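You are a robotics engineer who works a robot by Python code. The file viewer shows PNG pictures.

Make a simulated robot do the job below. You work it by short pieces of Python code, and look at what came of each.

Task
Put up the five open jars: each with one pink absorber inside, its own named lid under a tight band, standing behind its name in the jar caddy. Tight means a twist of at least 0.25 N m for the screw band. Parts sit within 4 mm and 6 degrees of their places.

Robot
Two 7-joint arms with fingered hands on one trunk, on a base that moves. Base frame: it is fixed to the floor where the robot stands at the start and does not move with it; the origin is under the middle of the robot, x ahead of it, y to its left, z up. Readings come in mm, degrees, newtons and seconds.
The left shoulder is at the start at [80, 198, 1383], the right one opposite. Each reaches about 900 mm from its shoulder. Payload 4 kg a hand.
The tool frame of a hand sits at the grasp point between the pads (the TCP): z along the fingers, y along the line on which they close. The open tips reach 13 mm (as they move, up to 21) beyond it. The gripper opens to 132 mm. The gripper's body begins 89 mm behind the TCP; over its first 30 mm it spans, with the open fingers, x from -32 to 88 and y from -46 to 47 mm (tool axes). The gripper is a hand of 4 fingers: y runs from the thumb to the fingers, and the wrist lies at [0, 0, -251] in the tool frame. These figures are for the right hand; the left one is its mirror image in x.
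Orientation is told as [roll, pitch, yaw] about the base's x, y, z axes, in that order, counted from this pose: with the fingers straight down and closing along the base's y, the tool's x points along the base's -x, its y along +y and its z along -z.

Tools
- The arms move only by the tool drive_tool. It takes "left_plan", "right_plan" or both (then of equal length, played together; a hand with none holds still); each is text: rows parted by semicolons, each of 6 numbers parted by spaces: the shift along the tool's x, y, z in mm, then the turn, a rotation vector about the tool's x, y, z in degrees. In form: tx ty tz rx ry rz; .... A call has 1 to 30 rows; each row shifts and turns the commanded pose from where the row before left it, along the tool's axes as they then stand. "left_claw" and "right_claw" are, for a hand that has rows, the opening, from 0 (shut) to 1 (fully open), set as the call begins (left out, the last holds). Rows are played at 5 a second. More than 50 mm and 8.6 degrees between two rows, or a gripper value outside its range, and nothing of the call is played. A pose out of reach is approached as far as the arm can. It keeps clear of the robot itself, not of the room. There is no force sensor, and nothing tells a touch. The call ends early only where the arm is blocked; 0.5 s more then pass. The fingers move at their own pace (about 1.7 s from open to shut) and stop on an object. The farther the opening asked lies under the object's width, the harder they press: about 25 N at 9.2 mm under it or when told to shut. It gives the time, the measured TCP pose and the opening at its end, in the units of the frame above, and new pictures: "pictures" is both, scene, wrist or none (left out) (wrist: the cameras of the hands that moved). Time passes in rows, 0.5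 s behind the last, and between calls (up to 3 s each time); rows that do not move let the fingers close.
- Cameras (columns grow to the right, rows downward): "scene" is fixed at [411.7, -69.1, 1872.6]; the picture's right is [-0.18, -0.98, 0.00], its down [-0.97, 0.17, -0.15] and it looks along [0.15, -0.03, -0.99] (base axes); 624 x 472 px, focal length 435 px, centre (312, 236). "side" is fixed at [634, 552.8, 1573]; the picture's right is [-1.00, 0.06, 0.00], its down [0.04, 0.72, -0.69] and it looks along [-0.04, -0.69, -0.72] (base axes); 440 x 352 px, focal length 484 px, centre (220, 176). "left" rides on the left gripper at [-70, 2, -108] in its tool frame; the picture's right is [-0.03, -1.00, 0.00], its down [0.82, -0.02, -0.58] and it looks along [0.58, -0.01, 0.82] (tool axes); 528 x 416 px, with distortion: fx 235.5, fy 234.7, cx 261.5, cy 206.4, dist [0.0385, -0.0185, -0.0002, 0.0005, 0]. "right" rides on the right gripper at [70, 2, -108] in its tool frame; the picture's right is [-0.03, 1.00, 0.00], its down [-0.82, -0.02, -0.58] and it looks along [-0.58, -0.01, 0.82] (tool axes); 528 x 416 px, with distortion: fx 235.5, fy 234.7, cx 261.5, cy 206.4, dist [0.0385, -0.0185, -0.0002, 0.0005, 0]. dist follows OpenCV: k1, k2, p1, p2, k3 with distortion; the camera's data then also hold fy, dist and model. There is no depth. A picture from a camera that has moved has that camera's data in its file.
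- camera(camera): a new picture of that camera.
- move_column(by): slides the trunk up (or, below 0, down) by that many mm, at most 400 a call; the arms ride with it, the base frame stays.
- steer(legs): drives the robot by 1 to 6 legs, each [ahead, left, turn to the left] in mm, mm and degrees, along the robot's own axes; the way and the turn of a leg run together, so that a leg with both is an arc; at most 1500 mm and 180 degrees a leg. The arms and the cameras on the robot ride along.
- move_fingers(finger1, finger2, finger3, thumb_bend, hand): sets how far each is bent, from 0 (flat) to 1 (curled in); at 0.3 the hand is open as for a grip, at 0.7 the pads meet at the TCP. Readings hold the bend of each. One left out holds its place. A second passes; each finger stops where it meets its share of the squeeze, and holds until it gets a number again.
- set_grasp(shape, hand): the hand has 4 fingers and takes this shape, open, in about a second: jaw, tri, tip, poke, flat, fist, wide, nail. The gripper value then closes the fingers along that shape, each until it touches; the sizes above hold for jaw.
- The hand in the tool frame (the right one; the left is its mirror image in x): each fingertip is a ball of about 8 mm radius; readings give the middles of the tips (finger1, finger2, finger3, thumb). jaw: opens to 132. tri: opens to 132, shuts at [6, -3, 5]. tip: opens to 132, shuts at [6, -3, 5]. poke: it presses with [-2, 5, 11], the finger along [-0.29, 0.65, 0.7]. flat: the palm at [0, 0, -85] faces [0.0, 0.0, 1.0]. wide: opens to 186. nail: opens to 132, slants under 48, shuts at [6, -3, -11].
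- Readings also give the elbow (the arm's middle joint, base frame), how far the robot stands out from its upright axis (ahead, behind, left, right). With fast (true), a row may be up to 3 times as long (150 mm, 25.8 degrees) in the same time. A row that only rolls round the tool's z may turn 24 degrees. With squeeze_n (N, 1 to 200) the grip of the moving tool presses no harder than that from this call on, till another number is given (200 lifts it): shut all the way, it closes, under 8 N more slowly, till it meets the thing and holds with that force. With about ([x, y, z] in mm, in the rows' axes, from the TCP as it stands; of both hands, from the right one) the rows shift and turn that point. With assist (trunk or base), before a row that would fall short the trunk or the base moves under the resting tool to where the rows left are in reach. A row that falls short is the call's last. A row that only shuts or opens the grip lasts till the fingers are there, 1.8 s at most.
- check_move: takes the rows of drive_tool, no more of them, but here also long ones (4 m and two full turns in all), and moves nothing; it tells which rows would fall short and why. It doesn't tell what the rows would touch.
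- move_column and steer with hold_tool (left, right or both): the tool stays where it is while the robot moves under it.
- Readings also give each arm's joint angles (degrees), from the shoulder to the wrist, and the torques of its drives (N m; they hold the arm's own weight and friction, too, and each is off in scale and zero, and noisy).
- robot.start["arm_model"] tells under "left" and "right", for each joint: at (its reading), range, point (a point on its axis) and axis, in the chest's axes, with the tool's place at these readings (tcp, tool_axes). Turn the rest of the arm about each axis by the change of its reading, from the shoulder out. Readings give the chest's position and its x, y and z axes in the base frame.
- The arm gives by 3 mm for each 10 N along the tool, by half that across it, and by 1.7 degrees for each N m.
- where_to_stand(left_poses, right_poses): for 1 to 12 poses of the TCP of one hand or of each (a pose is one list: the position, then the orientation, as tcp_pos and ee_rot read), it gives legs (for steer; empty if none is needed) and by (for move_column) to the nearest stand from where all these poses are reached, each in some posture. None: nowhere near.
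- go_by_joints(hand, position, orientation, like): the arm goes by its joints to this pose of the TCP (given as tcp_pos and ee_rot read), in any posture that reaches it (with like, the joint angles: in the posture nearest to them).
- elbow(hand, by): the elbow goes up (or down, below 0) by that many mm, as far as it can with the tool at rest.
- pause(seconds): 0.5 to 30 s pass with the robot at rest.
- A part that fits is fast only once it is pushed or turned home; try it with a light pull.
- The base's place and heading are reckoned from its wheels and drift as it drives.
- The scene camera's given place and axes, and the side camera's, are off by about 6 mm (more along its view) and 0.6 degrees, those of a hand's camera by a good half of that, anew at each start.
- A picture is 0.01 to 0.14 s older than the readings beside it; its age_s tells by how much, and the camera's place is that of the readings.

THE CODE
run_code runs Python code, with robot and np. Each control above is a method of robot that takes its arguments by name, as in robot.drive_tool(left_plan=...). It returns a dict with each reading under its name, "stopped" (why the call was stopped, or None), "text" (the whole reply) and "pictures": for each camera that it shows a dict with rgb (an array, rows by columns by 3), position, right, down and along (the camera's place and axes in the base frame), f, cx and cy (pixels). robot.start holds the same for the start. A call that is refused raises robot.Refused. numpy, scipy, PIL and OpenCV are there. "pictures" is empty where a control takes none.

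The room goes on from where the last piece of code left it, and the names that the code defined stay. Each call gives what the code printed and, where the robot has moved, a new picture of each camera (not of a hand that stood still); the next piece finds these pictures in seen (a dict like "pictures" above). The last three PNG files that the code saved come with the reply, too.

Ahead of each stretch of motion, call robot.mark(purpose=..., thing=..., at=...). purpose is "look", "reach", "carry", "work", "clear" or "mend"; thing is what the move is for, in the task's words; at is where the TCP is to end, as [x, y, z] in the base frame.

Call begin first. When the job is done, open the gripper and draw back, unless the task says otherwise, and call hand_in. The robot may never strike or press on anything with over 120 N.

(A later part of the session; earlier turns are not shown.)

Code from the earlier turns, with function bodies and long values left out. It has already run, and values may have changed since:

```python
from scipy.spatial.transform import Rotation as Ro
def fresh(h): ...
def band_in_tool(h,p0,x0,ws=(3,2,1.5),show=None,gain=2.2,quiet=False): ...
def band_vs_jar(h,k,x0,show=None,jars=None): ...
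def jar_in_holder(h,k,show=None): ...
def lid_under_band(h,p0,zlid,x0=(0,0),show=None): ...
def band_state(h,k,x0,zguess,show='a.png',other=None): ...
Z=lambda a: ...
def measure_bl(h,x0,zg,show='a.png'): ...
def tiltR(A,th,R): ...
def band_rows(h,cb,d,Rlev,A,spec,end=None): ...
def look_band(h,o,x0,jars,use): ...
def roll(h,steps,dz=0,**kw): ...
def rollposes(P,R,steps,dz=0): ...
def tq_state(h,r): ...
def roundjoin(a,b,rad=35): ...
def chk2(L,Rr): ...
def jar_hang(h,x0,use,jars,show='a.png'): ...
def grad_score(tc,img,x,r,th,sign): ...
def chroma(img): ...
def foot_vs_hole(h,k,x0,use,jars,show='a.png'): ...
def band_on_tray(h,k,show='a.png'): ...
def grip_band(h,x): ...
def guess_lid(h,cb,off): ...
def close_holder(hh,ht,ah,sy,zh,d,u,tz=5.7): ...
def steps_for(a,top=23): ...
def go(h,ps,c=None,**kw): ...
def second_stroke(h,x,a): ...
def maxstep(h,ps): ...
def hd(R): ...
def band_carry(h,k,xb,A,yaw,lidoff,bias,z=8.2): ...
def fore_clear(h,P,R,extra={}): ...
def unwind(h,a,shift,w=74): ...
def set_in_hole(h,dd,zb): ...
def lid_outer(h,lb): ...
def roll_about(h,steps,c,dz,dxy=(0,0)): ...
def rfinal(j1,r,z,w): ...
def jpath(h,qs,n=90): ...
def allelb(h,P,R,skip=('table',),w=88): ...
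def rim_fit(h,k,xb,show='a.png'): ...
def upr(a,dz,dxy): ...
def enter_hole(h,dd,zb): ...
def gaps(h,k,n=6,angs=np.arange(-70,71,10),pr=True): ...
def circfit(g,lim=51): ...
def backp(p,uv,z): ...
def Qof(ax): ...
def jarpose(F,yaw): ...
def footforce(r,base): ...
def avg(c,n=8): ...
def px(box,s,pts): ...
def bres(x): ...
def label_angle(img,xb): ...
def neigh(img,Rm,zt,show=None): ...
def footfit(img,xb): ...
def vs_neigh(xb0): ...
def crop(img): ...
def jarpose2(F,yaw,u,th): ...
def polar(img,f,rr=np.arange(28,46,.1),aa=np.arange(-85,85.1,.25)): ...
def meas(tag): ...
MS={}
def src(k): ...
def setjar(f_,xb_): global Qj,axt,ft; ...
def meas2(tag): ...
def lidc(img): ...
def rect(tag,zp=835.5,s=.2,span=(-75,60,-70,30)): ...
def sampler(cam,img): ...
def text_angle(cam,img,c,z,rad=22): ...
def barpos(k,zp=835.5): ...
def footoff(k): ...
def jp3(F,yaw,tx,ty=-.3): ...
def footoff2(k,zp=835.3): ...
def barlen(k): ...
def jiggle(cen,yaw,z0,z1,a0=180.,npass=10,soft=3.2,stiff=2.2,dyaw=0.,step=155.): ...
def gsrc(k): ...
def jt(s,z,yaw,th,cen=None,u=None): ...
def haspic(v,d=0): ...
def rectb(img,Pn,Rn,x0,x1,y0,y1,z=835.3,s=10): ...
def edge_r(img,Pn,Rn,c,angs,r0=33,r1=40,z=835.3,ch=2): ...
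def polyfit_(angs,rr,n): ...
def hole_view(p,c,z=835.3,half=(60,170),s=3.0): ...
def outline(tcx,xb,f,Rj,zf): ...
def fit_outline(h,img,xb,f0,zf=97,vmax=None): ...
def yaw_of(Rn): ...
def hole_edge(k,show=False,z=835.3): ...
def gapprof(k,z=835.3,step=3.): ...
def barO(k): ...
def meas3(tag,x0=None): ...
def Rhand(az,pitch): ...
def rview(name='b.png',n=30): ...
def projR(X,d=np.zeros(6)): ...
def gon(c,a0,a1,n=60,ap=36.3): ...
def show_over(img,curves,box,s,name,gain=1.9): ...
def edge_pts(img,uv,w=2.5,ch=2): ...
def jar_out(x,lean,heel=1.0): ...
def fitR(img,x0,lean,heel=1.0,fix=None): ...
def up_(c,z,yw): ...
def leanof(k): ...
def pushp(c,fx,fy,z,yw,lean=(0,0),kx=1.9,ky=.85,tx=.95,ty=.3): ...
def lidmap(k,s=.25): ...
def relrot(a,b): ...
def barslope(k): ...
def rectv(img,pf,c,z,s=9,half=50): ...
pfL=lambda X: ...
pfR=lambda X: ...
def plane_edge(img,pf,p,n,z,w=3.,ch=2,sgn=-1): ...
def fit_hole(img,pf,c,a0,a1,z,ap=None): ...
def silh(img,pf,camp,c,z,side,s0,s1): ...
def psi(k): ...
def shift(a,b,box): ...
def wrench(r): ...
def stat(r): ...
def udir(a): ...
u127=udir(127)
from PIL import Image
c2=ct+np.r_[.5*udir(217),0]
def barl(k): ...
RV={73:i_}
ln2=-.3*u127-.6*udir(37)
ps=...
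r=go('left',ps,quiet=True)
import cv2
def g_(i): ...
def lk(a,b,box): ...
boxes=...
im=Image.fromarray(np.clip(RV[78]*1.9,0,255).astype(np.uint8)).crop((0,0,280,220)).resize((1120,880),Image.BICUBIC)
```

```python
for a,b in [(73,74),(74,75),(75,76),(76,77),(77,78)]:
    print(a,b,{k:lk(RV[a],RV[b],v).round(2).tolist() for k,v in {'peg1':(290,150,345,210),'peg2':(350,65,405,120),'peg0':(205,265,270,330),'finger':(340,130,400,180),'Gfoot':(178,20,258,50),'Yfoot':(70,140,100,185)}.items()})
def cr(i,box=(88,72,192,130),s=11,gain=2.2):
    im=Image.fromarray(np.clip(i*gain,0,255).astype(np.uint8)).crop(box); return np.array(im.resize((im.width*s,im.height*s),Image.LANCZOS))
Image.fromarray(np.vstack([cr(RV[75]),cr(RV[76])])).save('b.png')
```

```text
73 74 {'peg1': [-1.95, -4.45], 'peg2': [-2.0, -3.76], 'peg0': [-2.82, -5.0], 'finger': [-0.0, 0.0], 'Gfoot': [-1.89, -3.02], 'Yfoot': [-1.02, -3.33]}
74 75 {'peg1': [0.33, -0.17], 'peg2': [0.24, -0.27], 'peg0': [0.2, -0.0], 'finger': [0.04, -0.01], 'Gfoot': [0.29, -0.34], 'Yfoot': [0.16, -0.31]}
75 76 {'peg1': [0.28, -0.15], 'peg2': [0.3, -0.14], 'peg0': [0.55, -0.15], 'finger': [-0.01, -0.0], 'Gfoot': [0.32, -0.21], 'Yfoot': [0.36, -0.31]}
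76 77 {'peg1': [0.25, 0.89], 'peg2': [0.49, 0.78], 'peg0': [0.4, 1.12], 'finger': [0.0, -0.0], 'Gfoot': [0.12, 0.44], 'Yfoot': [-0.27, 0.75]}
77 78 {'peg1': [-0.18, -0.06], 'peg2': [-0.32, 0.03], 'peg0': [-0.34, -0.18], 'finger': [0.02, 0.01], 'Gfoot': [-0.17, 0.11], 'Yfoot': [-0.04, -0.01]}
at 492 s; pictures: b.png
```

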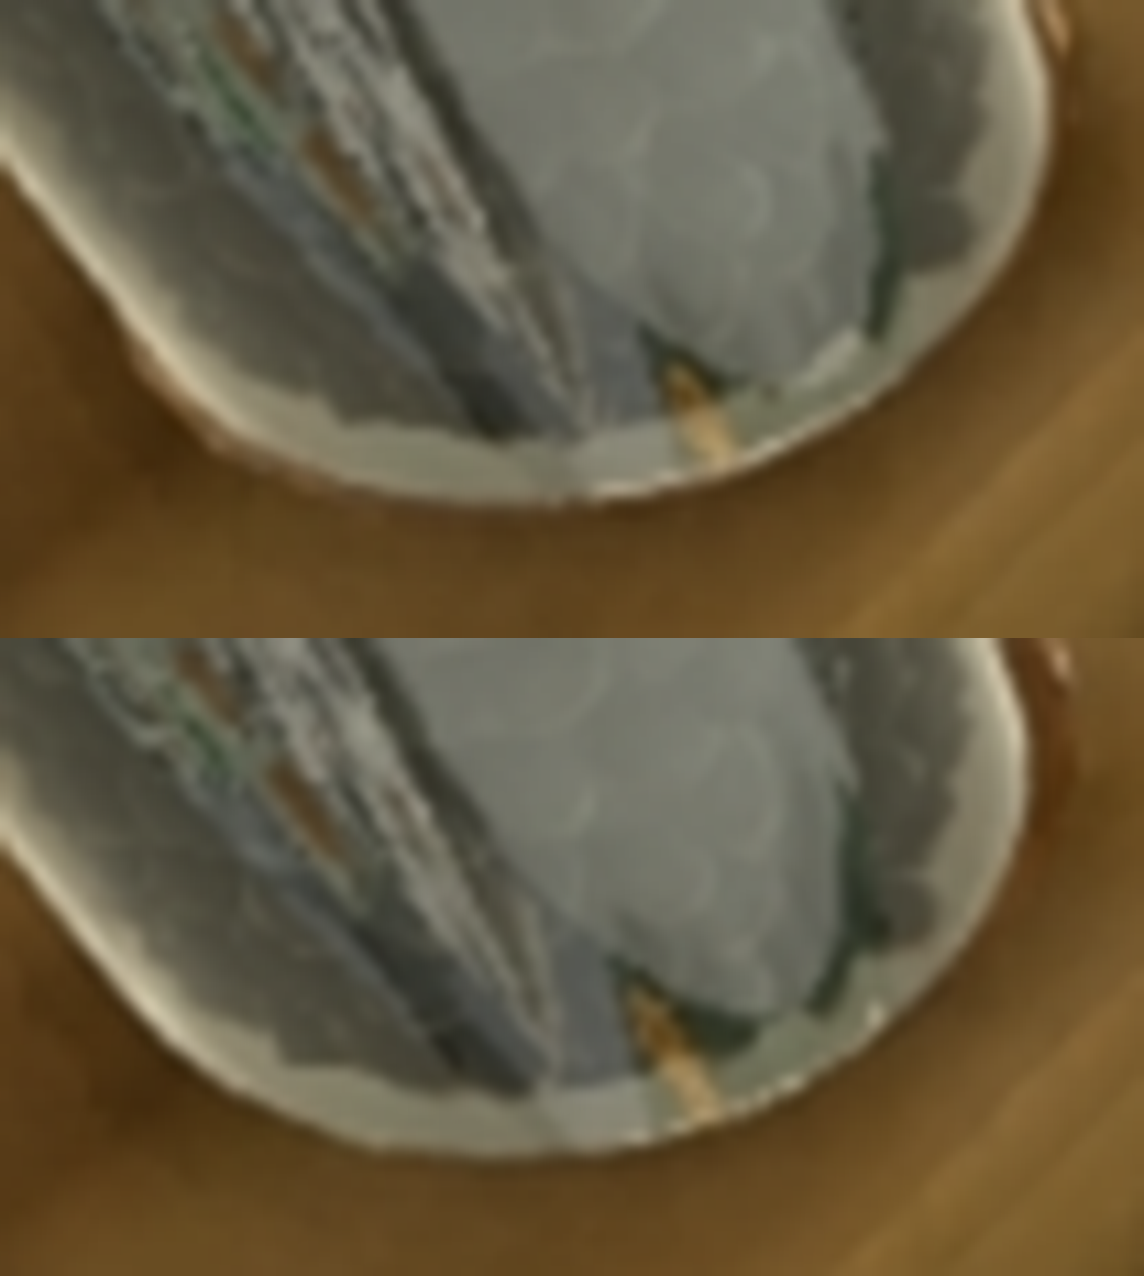

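```python
from scipy.ndimage import map_coordinates as mc, gaussian_filter as gf
from scipy.optimize import least_squares
pr_=robot.camera(camera='right')['pictures']['right']
Kc=np.array([[235.5,0,261.5],[0,234.7,206.4],[0,0,1]]); Dc=np.array([0.0385,-0.0185,-0.0002,0.0005,0])
Rc_=np.array([pr_['right'],pr_['down'],pr_['along']],float); Rc_/=np.linalg.norm(Rc_,axis=1)[:,None]; Pc_=np.array(pr_['position'],float)
def prj(X): return cv2.projectPoints(((np.atleast_2d(X)-Pc_)@Rc_.T).astype(float),np.zeros(3),np.zeros(3),Kc,Dc)[0][:,0]
print(Pc_, prj(np.array([[463+35*np.cos(a),-147+35*np.sin(a),834.5] for a in np.radians([240,270,300,330,0,30,60])])).round(1))
def hp(i): g=i.mean(2); return gf(g,.6)-gf(g,2.2)
im=hp(RV[75]); Image.fromarray(np.hstack([np.clip(128+hp(RV[k])[0:130,40:195]*45,0,255) for k in (75,76)]).astype(np.uint8)).resize((1550,650),Image.BICUBIC).save('b.png')
```

```text
[ 644.9 -224.9  984.6] [[ 98.4 105.1]
 [108.8 118.1]
 [128.6 123.9]
 [151.6 120.3]
 [170.7 108.7]
 [180.4  92.9]
 [179.   77.4]]
at 492 s; pictures: b.png
```

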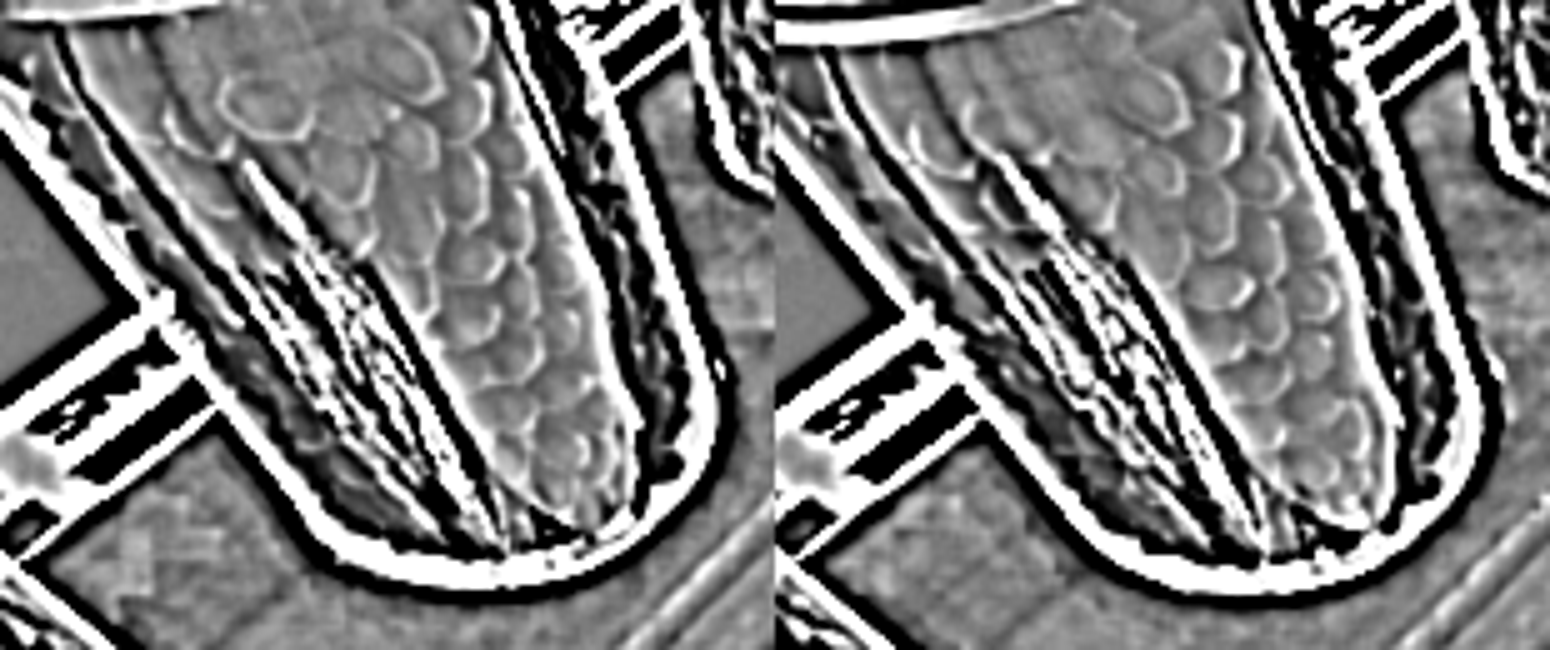

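```python
F75=np.array([463.0,-147.0,834.5])
az,hh=np.meshgrid(np.radians(np.arange(280,380,1.)),np.arange(8,70,.7))
Xj=np.c_[31.5*np.cos(az.ravel()),31.5*np.sin(az.ravel()),hh.ravel()]
def pose_(x): return Xj@Ro.from_rotvec(np.radians([-x[4],x[3],0])).as_matrix().T
def place(x,Xj_):
    Rm=Ro.from_rotvec(np.radians([-x[4],x[3],0])).as_matrix()@Ro.from_rotvec([0,0,np.radians(x[5])]).as_matrix()
    return Xj_@Rm.T+F75+x[:3]
from matplotlib.path import Path as MP
def jarfit(A,B,xa,xb0,fix=()):
    sh=(lk(A,B,(178,20,258,50))+lk(A,B,(350,65,405,120)))/2
    poly=MP(np.array([(250,70),(430,10),(480,60),(545,200),(590,350),(600,440),(570,490),(510,440),(440,300),(360,220),(290,140)])/5+[40,0])
    ua=prj(place(xa,Xj)); m=poly.contains_points(ua)&poly.contains_points(prj(place(xb0,Xj))+sh); X=Xj[m]
    a=mc(hp(A),[ua[m,1],ua[m,0]],order=3); Hb=hp(B)
    def res(x):
        u=prj(place(x,X))+sh; return np.r_[(mc(Hb,[u[:,1],u[:,0]],order=3)-a)/.35/3,(x[:2]-xb0[:2])/.25,(x[3:5]-xb0[3:5])/.3]
    best=None
    for dz in (-2.5,-1,0):
        for dy in (-1.5,0,1.5):
            s=least_squares(res,xb0+[0,0,dz,0,0,dy],loss='soft_l1',diff_step=None,x_scale=1.)
            if best is None or s.cost<best.cost: best=s
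    return best.x,best.cost,m.sum(),sh
x75=np.array([-.35,.4,0,-.45,1.82,0])
for k,x0 in [(74,[-.09,-.03,0,.23,1.84,-.3]),(76,[-1.97,-1.29,0,.19,1.54,-5.7]),(77,[-1.91,-1.51,0,.29,1.03,-5.5]),(78,[-1.86,-1.61,0,.24,.98,-5])]:
    x,c_,n_,sh=jarfit(RV[75],RV[k],x75,np.array(x0,float)); print(k,x.round(2),round(c_,1),n_,sh.round(2))
```

```text
Traceback (most recent call last):
  File "code515", line 8, in <module>
    from matplotlib.path import Path as MP
ModuleNotFoundError: No module named 'matplotlib'
at 492 s; pictures: none, as the robot has not moved
```

```python
msk=np.zeros((416,528),np.uint8); cv2.fillPoly(msk,[np.round(np.array([(250,70),(430,10),(480,60),(545,200),(590,350),(600,440),(570,490),(510,440),(440,300),(360,220),(290,140)])/5+[40,0]).astype(np.int32)],1)
def inm(u): return mc(msk.astype(float),[u[:,1],u[:,0]],order=0)>.5
def jarfit(A,B,xa,xb0):
    sh=(lk(A,B,(178,20,258,50))+lk(A,B,(350,65,405,120)))/2
    ua=prj(place(xa,Xj)); m=inm(ua)&inm(prj(place(xb0,Xj))+sh); X=Xj[m]
    a=mc(hp(A),[ua[m,1],ua[m,0]],order=3); from scipy.ndimage import spline_filter; Hb=spline_filter(hp(B))
    def res(x):
        u=prj(place(x,X))+sh; return np.r_[(mc(Hb,[u[:,1],u[:,0]],order=3,prefilter=False)-a)/.35/3,(x[:2]-xb0[:2])/.25,(x[3:5]-xb0[3:5])/.3]
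    best=None
    for dz in (-2.5,-1,0):
        for dy in (-1.5,0,1.5):
            s=least_squares(res,xb0+[0,0,dz,0,0,dy],loss='soft_l1')
            if best is None or s.cost<best.cost: best=s
    return best.x,best.cost,m.sum(),sh
x75=np.array([-.35,.4,0,-.45,1.82,0])
for k,x0 in [(74,[-.09,-.03,0,.23,1.84,-.3]),(76,[-1.97,-1.29,0,.19,1.54,-5.7]),(77,[-1.91,-1.51,0,.29,1.03,-5.5]),(78,[-1.86,-1.61,0,.24,.98,-5])]:
    x,c_,n_,sh=jarfit(RV[75],RV[k],x75,np.array(x0,float)); print(k,x.round(2),round(c_,1),n_,sh.round(2))
```

```text
74 [-0.31  0.42  0.14  0.28  1.76 -0.22] 97.7 2775 [-0.26  0.3 ]
76 [-2.56 -1.36 -1.42  0.16  1.68 -4.68] 144.5 2137 [ 0.31 -0.17]
77 [-2.51 -1.46 -1.65  0.55  1.22 -4.61] 126.0 2063 [0.63 0.47]
78 [-2.71 -1.47 -2.12  0.58  1.16 -3.7 ] 126.6 2065 [0.38 0.51]
at 492 s; pictures: none, as the robot has not moved
```

```python
robot.mark(purpose='work',thing='rock the black beans jar home in the jar caddy',at=[462,-148,915])
ln3=ln2-np.array([.4,1.07]); fl=2.8*u127
ps=[pushp(c2,*(3.5*u127),-13,161.0,(ln2+ln3)/2,tx=.9),pushp(c2,*fl,-16,160.3,ln3,tx=.9)]
for a in (250,310,10,70,130,190,250): ps.append(pushp(c2,*fl,-19,160.3,ln3+.9*udir(a),tx=.9))
ps.append(pushp(c2,*fl,-19,160.3,ln3,tx=.9))
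r=go('left',ps,quiet=True); stat(r); print(r['stopped'],r['left_grip_width'],r['left_joint angles'])
```

```text
t 494.0 F [-4.   0.9 28.2] Mz 0.03 z 924.2 ez 11.4 twist -0.03 yaw 160.5
None 58.0 [-44.6, -53.9, 85.2, 82.1, 65.9, -154.7, 1.1]
at 494 s; pictures: scene, side
```

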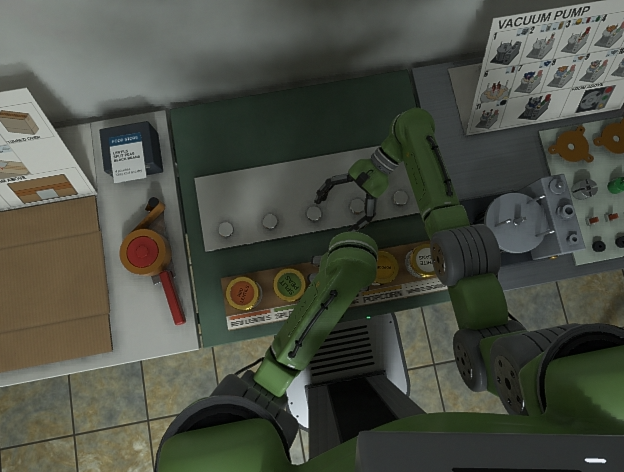

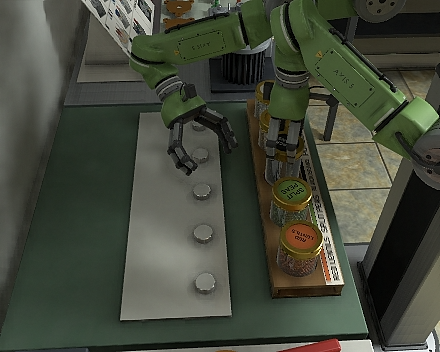

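```python
def full(k,prev):
    meas3(k); barlen(k); p_=psi(k); print('psi',p_, MS[k][0].round(2)); RV[k]=rview('b.png')
    xb,f,_,img,Pn,Rn=MS[k]; ax=f-xb[:3]; ax=Rn@ax/np.linalg.norm(ax); lean=-np.degrees(ax[:2])
    x0=np.r_[barO(k),XF[prev][2],lean,p_-168.81]
    x,c_,n_,sh=jarfit(RV[75],RV[k],x75,x0); XF[k]=x; print('fit',x.round(2),round(c_,1),n_,sh.round(2))
XF={78:np.array([-2.71,-1.47,-1.0,.58,1.16,-3.7])}
full(79,78)
```

```text
left band [-0.56 -0.5  -5.43 -0.38 -0.28] res 0.139 [26, 26, 13]
79 label 106.0 foot [ 2.620e+00 -8.000e-02  9.157e+01] R 35.47 TCP [ 461.3 -150.9  924.6] cmd [ 462.7 -147.8  912.8] yaw 160.4 
  top leans [-0.35 -0.51] = 0.6 toward -124 bottom 831.0 foot base [ 461.6 -149.5] bar offset [-1.77 -1.25]
79 pitch 105.67 centre y -1.59 TCP z 923.3 bottom 829.8
psi 164.26 [-0.56 -0.5  -5.43 -0.38 -0.28]
fit [-2.82 -1.13 -3.67  0.51 -0.58 -3.98] 137.2 1944 [1.25 1.73]
at 494 s; pictures: b.png
```

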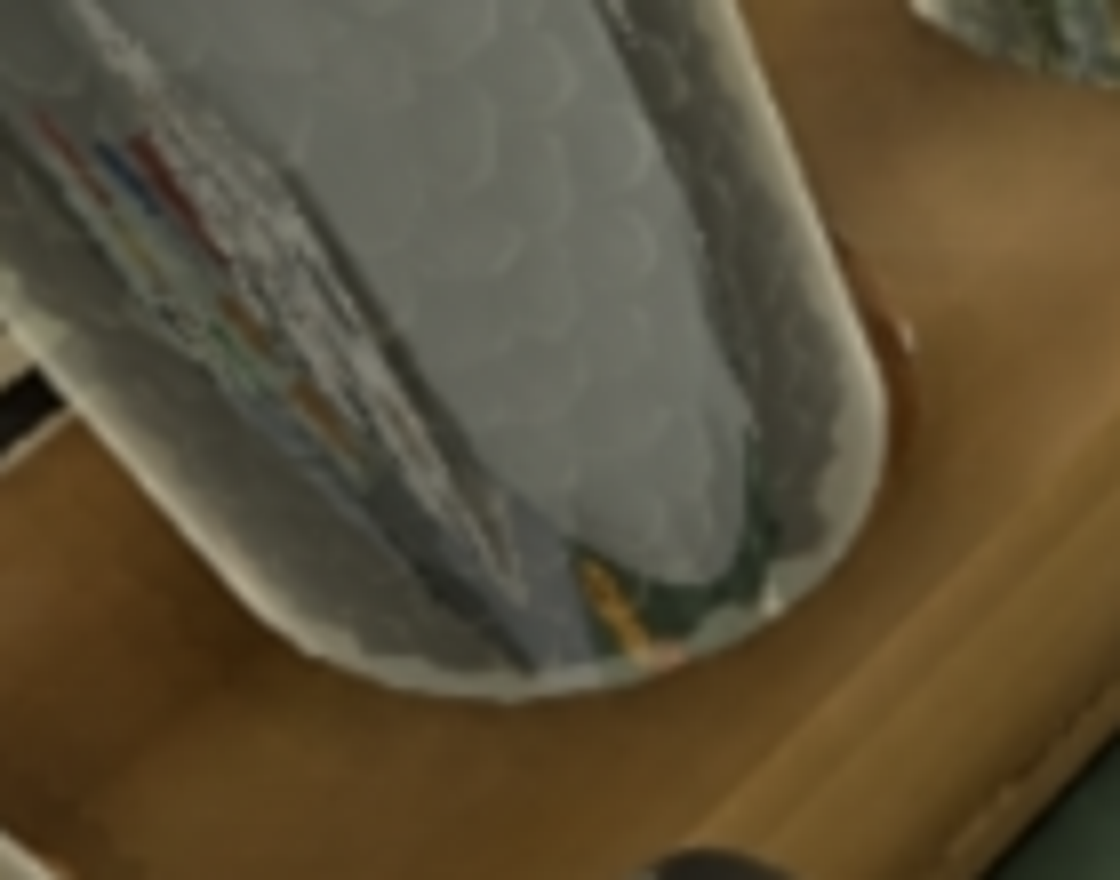

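```python
ln4=ln3+np.array([0,.5])
ps=[]
A_=np.arange(1,13)*60+70
for i,a in enumerate(A_): ps.append(pushp(c2,*fl,-20.5-.25*i,160.3,ln4+1.3*udir(a),tx=.9))
ps.append(pushp(c2,*fl,-23,160.3,ln4,tx=.9))
r=go('left',ps,quiet=True); stat(r); print(r['stopped'],r['left_grip_width'],r['left_joint angles'])
```

```text
t 496.9 F [-3.3  0.9 35.3] Mz 0.06 z 923.3 ez 14.4 twist -0.05 yaw 160.6
None 57.8 [-44.1, -54.1, 84.6, 83.1, 65.2, -153.5, -0.3]
at 497 s; pictures: scene, side
```

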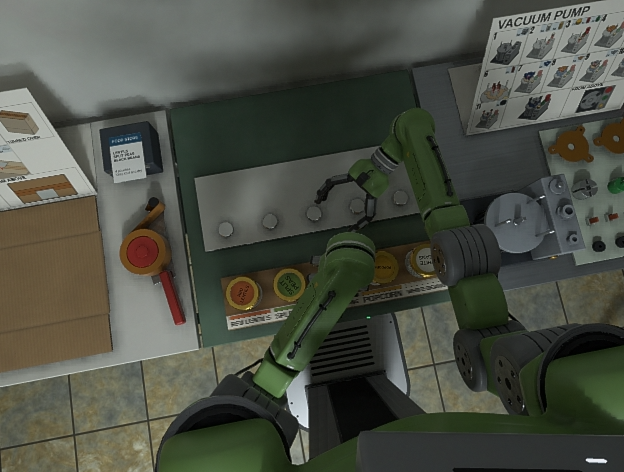

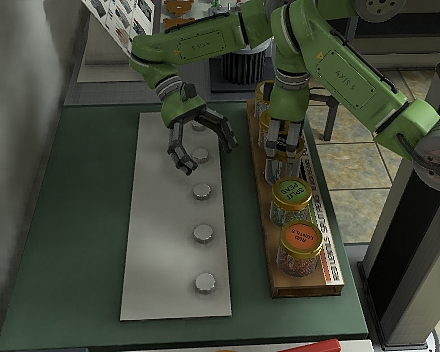

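```python
full(80,79)
```

```text
left band [-0.47 -0.07 -5.88  0.06 -0.49] res 0.15 [27, 26, 12]
80 label 106.0 foot [ 2.05 -0.28 91.12] R 35.48 TCP [ 463.1 -149.3  922.5] cmd [ 462.7 -147.   908.9] yaw 160.5 
  top leans [-0.2  -0.31] = 0.4 toward -123 bottom 829.4 foot base [ 463.1 -148.6] bar offset [-1.69 -1.64]
80 pitch 105.14 centre y -1.72 TCP z 922.3 bottom 829.2
psi 164.24 [-0.47 -0.07 -5.88  0.06 -0.49]
fit [-2.53 -1.51 -3.47  0.76 -0.23 -3.58] 146.3 1853 [1.5 1.7]
at 497 s; pictures: b.png
```

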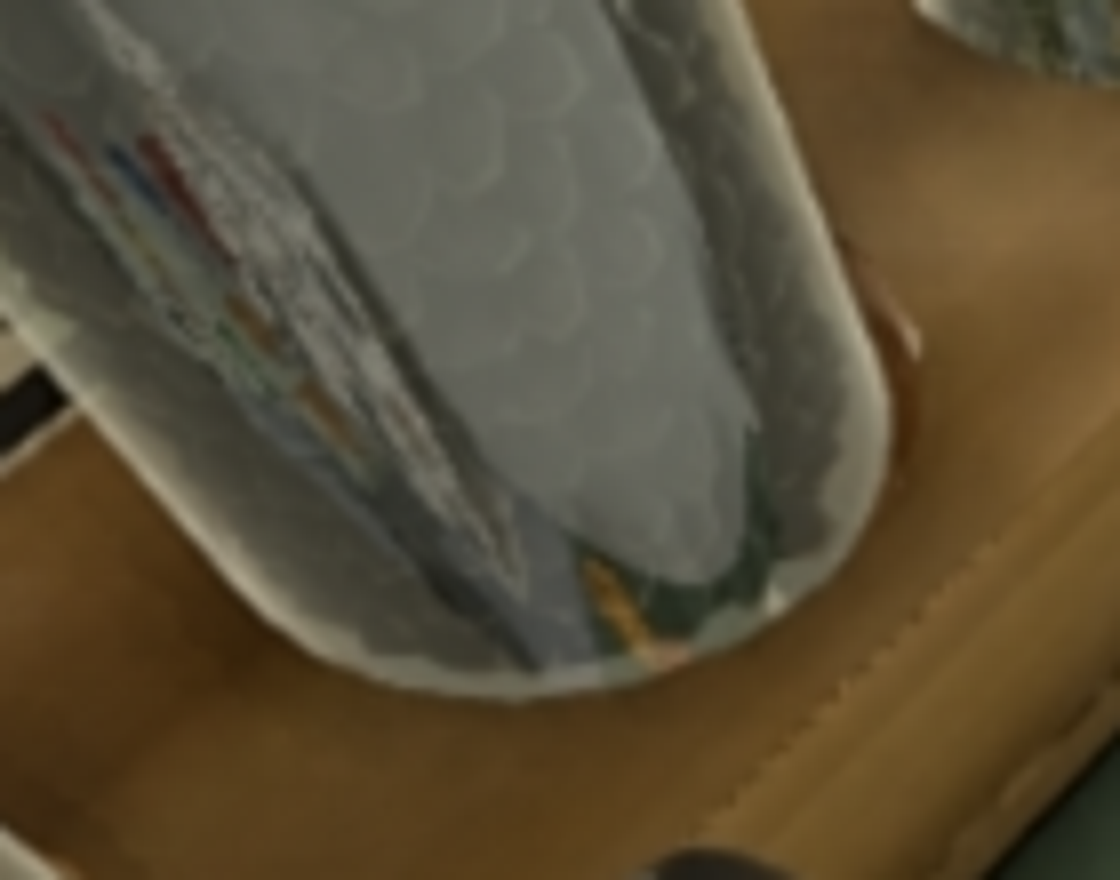

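```python
robot.mark(purpose='mend',thing='centre the black beans jar in its hole',at=[462,-148,928])
ps=[pushp(c2,*fl,z,160.3,ln4,tx=.9) for z in (-14,-7,-3.5)]
r=go('left',ps,quiet=True); stat(r); print(r['stopped'],r['left_grip_width'],r['left_joint angles'])
```

```text
t 497.9 F [ 0.9 -2.8 -6.8] Mz 0.03 z 927.3 ez -1.1 twist -0.02 yaw 160.6
None 57.1 [-44.0, -55.8, 86.7, 82.4, 66.2, -154.2, 0.4]
at 498 s; pictures: scene, side
```

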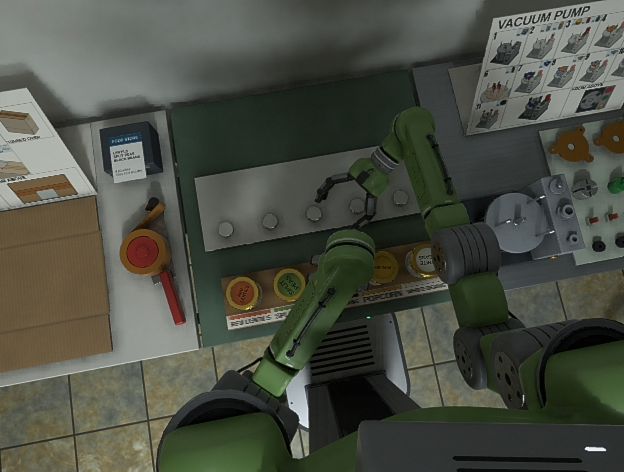

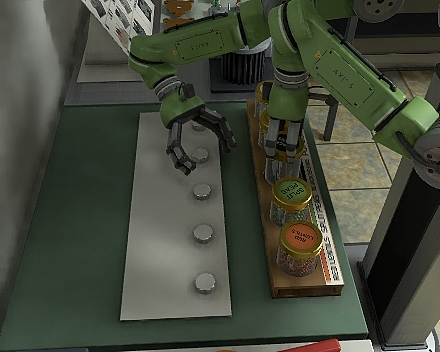

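```python
XF[80][2]=-2; full(81,80)
```

```text
left band [-0.21  0.96 -3.47 -0.21  0.59] res 0.153 [28, 26, 10]
81 label 106.5 foot [ 3.48  0.73 93.53] R 35.41 TCP [ 463.2 -148.9  925.7] cmd [ 462.7 -147.   928.4] yaw 160.3 
  top leans [-0.08 -0.32] = 0.3 toward -104 bottom 830.1 foot base [ 463.  -149.3] bar offset [-1.66 -1.57]
81 pitch 105.34 centre y -1.75 TCP z 925.1 bottom 829.5
psi 164.16 [-0.21  0.96 -3.47 -0.21  0.59]
fit [-2.5  -1.21 -3.66  0.05 -0.19 -3.46] 112.4 1914 [-0.21 -0.26]
at 498 s; pictures: b.png
```

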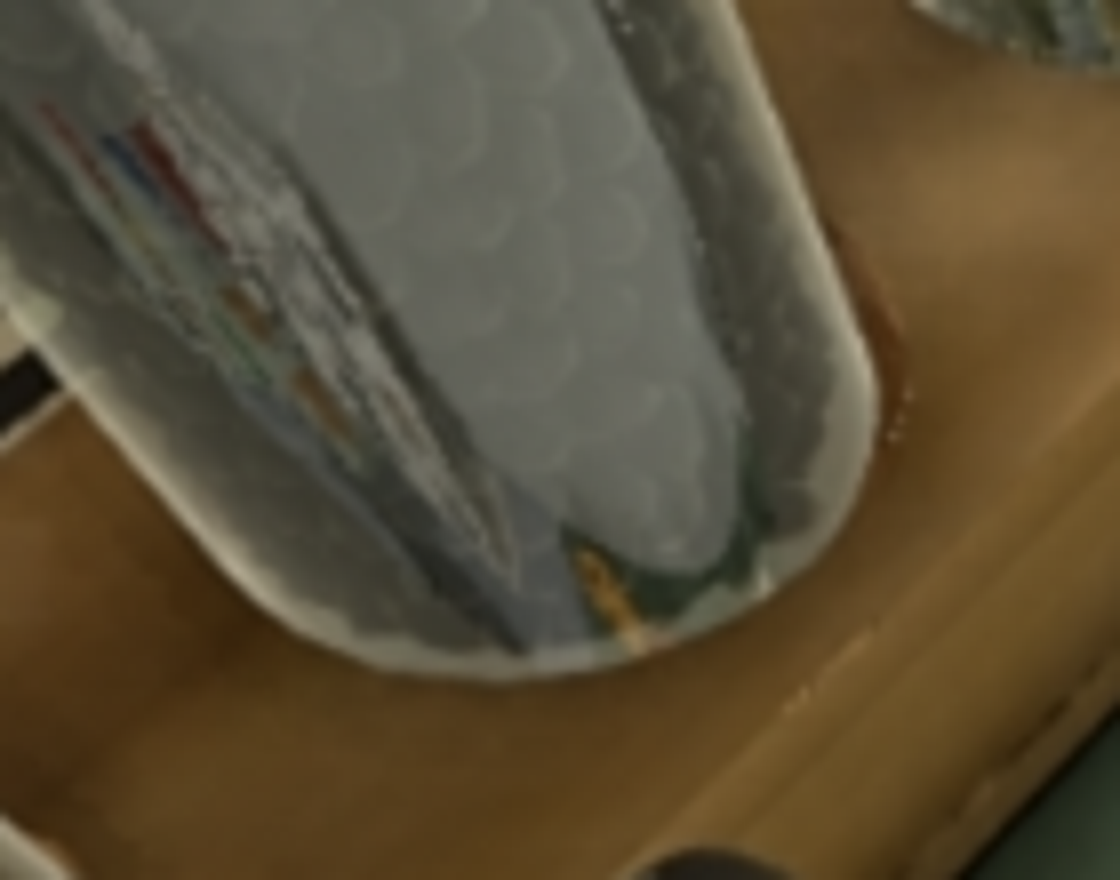

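```python
robot.mark(purpose='work',thing='press the black beans jar home in the jar caddy',at=[462,-148,905])
ln5=ln4+np.array([0,.2])
ps=[pushp(c2,*fl,-12,160.3,ln5,tx=.9),pushp(c2,*fl,-22,160.3,ln5,tx=.9),pushp(c2,*fl,-29,160.3,ln5-.8*u127,tx=.9),
    pushp(c2,*fl,-31,160.3,ln5-2.*u127,tx=.9),pushp(c2,*fl,-31,160.3,ln5,tx=.9),pushp(c2,*fl,-31,160.3,ln5+2.*u127,tx=.9),pushp(c2,*fl,-31,160.3,ln5+2.*u127,tx=.9),pushp(c2,*fl,-31,160.3,ln5,tx=.9)]
r=go('left',ps,quiet=True); stat(r); print(r['stopped'],r['left_grip_width'],r['left_joint angles'])
```

```text
t 499.9 F [-4.9  3.3 50.2] Mz 0.05 z 922.4 ez 21.5 twist -0.04 yaw 160.4
None 58.1 [-44.2, -53.8, 83.8, 83.4, 63.9, -152.0, -1.6]
at 500 s; pictures: scene, right, left, side
```

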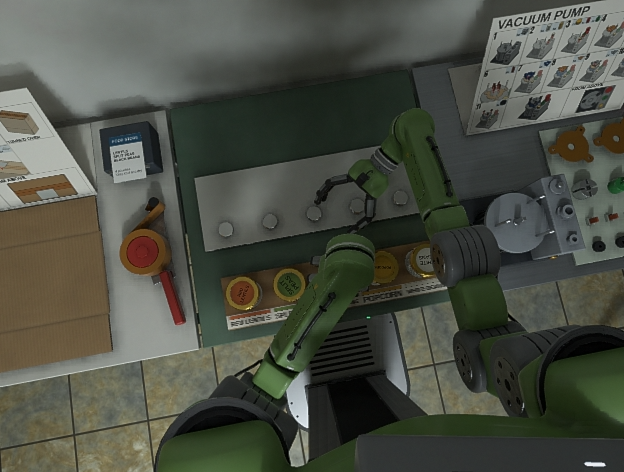

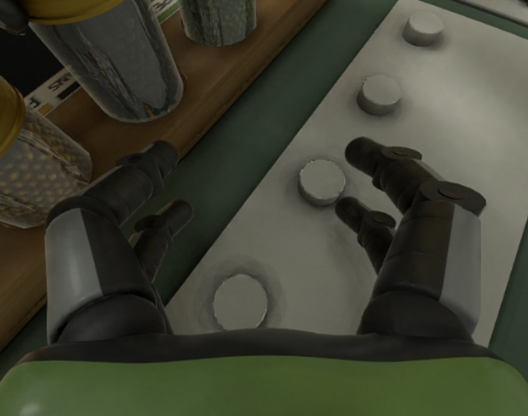

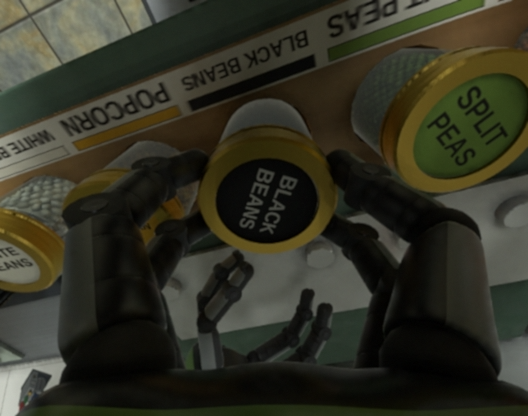

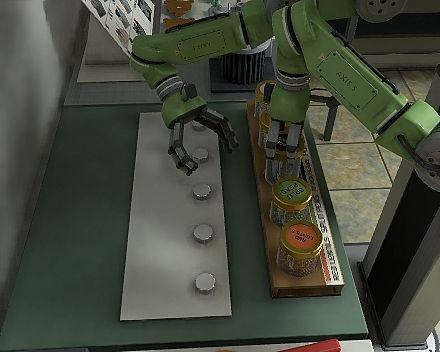

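```python
full(82,81)
```

```text
left band [-0.63 -0.04 -7.74  0.6  -0.91] res 0.145 [27, 24, 11]
82 label 106.0 foot [ 1.35 -1.14 89.26] R 35.47 TCP [ 461.7 -149.1  921.1] cmd [ 462.7 -146.7  900.9] yaw 160.3 
  top leans [-0.48 -0.57] = 0.7 toward -130 bottom 829.8 foot base [ 462. -148.] bar offset [-1.65 -1.52]
82 pitch 105.6 centre y -1.83 TCP z 920.0 bottom 828.7
psi 164.24 [-0.63 -0.04 -7.74  0.6  -0.91]
fit [-3.   -1.29 -4.14  0.52 -0.75 -3.83] 127.6 1806 [1.81 2.74]
at 500 s; pictures: b.png
```

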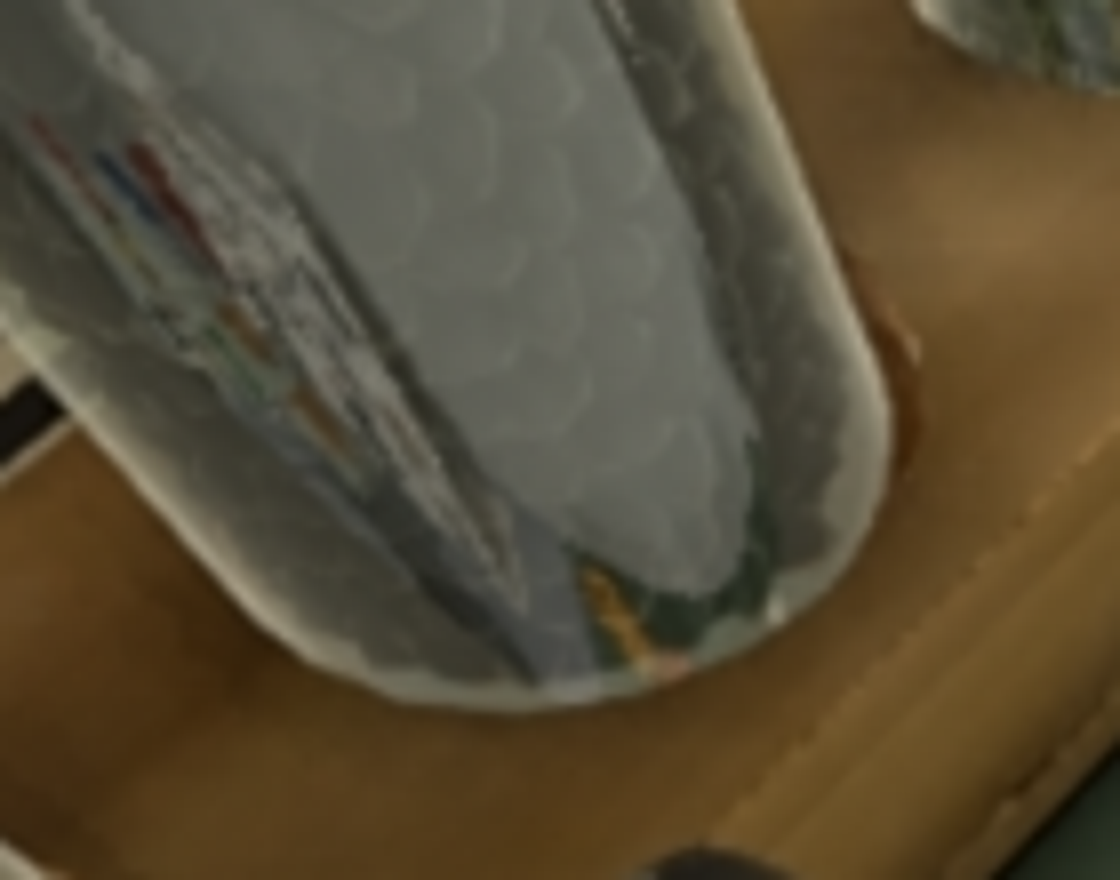

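```python
def rimtrack(A,B):
    out={}
    for n,b in {'Gfoot':(178,20,258,50),'edge':(160,90,230,140),'label':(45,70,72,105),'Yfoot':(80,150,100,185)}.items():
        out[n]=lk(A,B,b)
    return out
def strip(i,sh):
    # unwrap along the rim outline
    th=np.radians(np.linspace(-35,125,320)); out=[]
    P=prj(np.c_[463+36.3*np.cos(np.radians(np.linspace(235,395,320))),-147+36.3*np.sin(np.radians(np.linspace(235,395,320))),np.full(320,834.5)])+sh+[2.0,-5.0]
    d=np.array([.42,.91]); t=np.linspace(-12,6,72)
    U=P[None]+t[:,None,None]*d
    return np.dstack([mc(i[...,c],[U[...,1],U[...,0]],order=3) for c in range(3)])
ims=[]
for k in (75,76,78,79,80,81,82):
    sh=(lk(RV[75],RV[k],(178,20,258,50))*.5+lk(RV[75],RV[k],(350,65,405,120))*.5)
    s=strip(RV[k],sh); ims.append(s); ims.append(np.zeros((2,320,3)))
Image.fromarray(np.clip(np.vstack(ims)*2.4,0,255).astype(np.uint8)).resize((1280,74*7*2),Image.BICUBIC).save('b.png')
for j,k in enumerate((75,76,78,79,80,81,82)):
    s=ims[2*j][...,2]; o=[]
    for lo,hi in [(50,80),(85,115),(150,170),(215,235),(260,290)]:
        p=s[:,lo:hi].mean(1); g=np.gradient(gf(p,1)); i2=np.argmin(g); i1=np.argmax(g[max(i2-36,0):i2])+max(i2-36,0)
        def sp(i,g): return i+(g[i-1]-g[i+1])/(2*(g[i-1]-2*g[i]+g[i+1])) if 0<i<len(g)-1 else i
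        o.append((round(sp(i1,g)*18/71,2),round(sp(i2,g)*18/71,2)))
    print(k,o)
```

```text
75 [(np.float64(0.59), np.float64(7.44)), (np.float64(0.47), np.float64(8.1)), (np.float64(3.09), np.float64(9.37)), (np.float64(3.78), np.float64(10.21)), (np.float64(0.62), np.float64(9.76))]
76 [(np.float64(2.37), np.float64(10.89)), (np.float64(3.21), np.float64(10.6)), (np.float64(4.58), np.float64(10.69)), (np.float64(5.68), np.float64(10.18)), (np.float64(0.5), np.float64(8.34))]
78 [(np.float64(3.47), np.float64(11.44)), (np.float64(4.12), np.float64(10.73)), (np.float64(5.51), np.float64(10.63)), (np.float64(6.84), np.float64(10.84)), (np.float64(0.71), np.float64(8.9))]
79 [(np.float64(6.01), np.float64(11.37)), (np.float64(6.25), np.float64(10.81)), (np.float64(7.45), np.float64(10.67)), (np.float64(7.56), np.float64(11.14)), (np.float64(1.63), np.float64(10.02))]
80 [(np.float64(5.71), np.float64(11.23)), (np.float64(6.25), np.float64(10.72)), (np.float64(7.41), np.float64(10.66)), (np.float64(8.03), np.float64(11.17)), (np.float64(1.91), np.float64(10.23))]
81 [(np.float64(5.0), np.float64(10.42)), (np.float64(4.93), np.float64(10.25)), (np.float64(7.11), np.float64(10.42)), (np.float64(7.98), np.float64(10.97)), (np.float64(1.7), np.float64(10.24))]
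82 [(np.float64(6.63), np.float64(11.93)), (np.float64(6.98), np.float64(11.44)), (np.float64(7.91), np.float64(11.18)), (np.float64(8.04), np.float64(11.34)), (np.float64(1.76), np.float64(10.14))]
at 500 s; pictures: b.png
```

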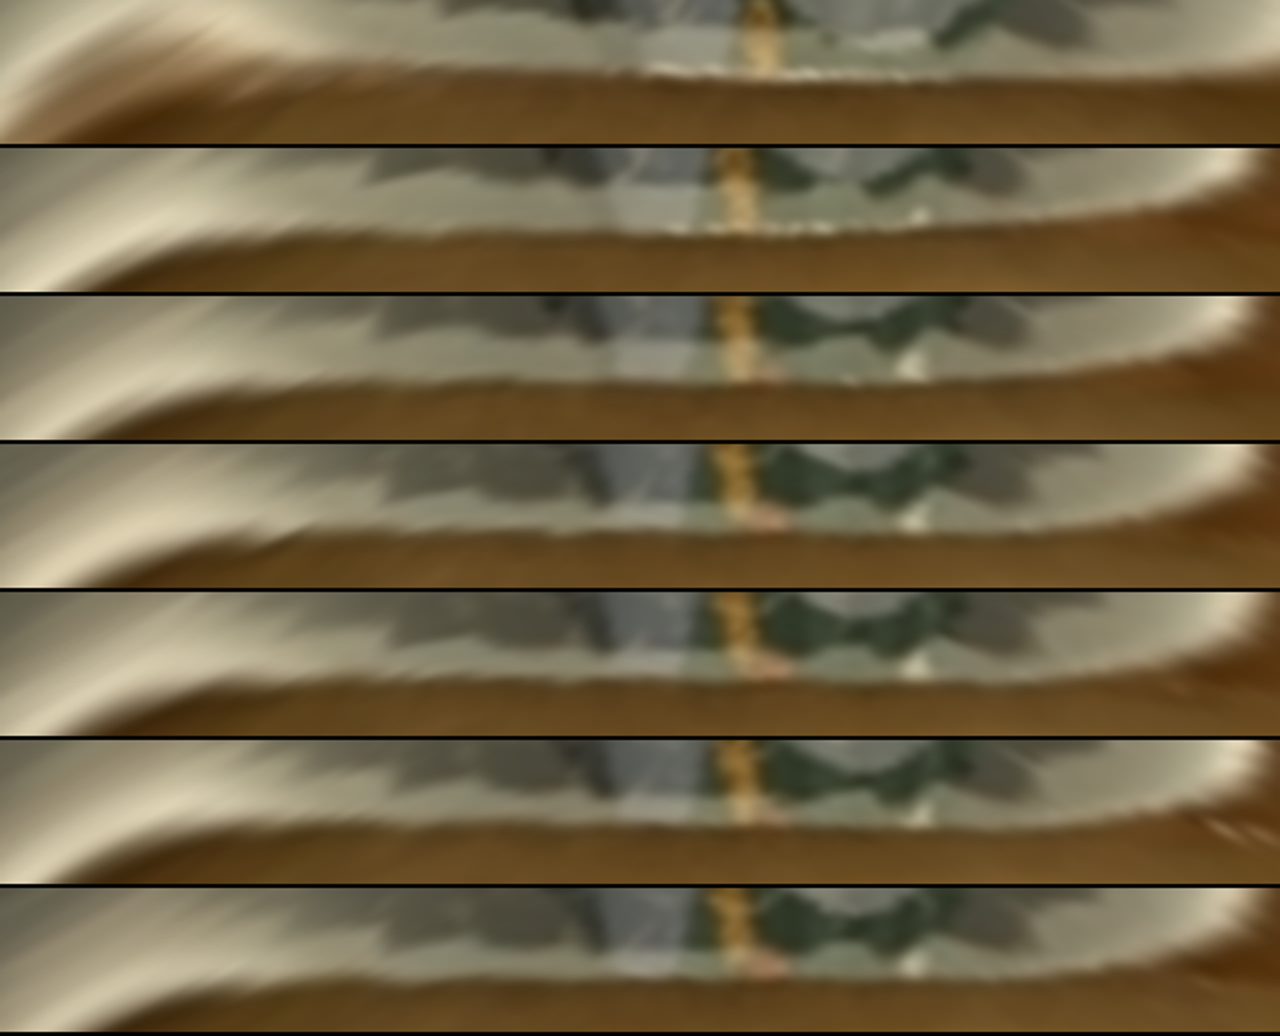

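```python
robot.mark(purpose='mend',thing='centre the black beans jar in its hole',at=[463,-147,926])
f0=np.array([-.56,-1.26]); u37=udir(37)
ps=[pushp(c2,*fl,-20,160.3,ln5,tx=.9),pushp(c2,*(fl+f0)/2,-10,160.3,ln5,tx=.9),pushp(c2,*f0,-6,160.3,ln5,tx=.9),pushp(c2,*(f0+2*u37),-5.5,160.3,ln5,tx=.9),pushp(c2,*(f0+3.5*u37),-5.5,160.3,ln5,tx=.9)]
r=go('left',ps,quiet=True); stat(r); print(r['stopped'],r['left_grip_width'],r['left_joint angles'])
```

```text
t 501.4 F [-2.9 -1.3 -5.6] Mz 0.14 z 925.7 ez -0.6 twist -0.14 yaw 160.5
None 57.2 [-45.3, -55.7, 82.5, 87.9, 61.3, -150.2, -2.2]
at 501 s; pictures: scene, left, side
```

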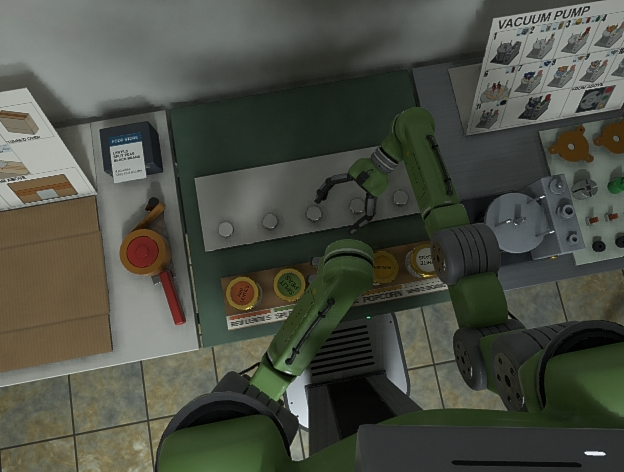

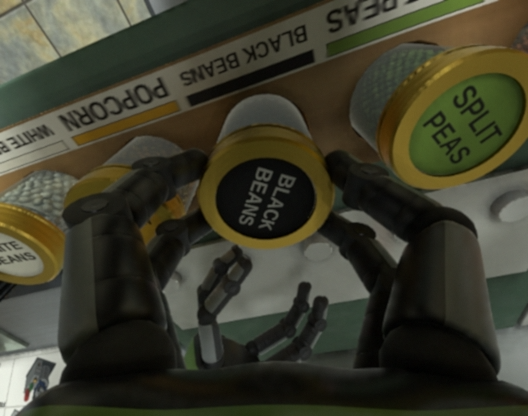

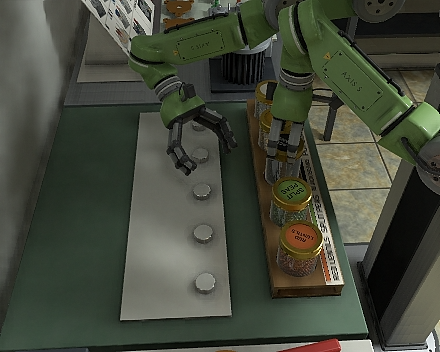

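```python
full(83,81)
def thick(k):
    sh=(lk(RV[75],RV[k],(178,20,258,50))*.5+lk(RV[75],RV[k],(350,65,405,120))*.5); s=strip(RV[k],sh)[...,2]; o=[]
    for lo,hi in [(85,115),(150,170)]:
        p=s[:,lo:hi].mean(1); g=np.gradient(gf(p,1)); i2=np.argmin(g); i1=np.argmax(g[max(i2-36,0):i2])+max(i2-36,0)
        def sp(i,g): return i+(g[i-1]-g[i+1])/(2*(g[i-1]-2*g[i]+g[i+1])) if 0<i<len(g)-1 else i
        o.append(round(float(sp(i2,g)-sp(i1,g))*18/71,2))
    return o
print(thick(83))
```

```text
left band [-0.02  0.56 -4.63  0.1  -2.87] res 0.178 [29, 25, 15]
83 label 106.5 foot [-1.45  0.11 92.37] R 35.42 TCP [ 463.6 -148.2  925.3] cmd [ 464.3 -147.3  926.3] yaw 160.5 
  top leans [-0.39 -0.37] = 0.5 toward -136 bottom 830.9 foot base [ 464.  -148.1] bar offset [-1.77 -1.25]
83 pitch 105.96 centre y -1.75 TCP z 923.5 bottom 829.1
psi 164.21 [-0.02  0.56 -4.63  0.1  -2.87]
fit [-2.62 -1.02 -4.13 -0.1  -0.36 -3.84] 139.8 1886 [0.19 0.71]
[4.41, 3.37]
at 501 s; pictures: b.png
```

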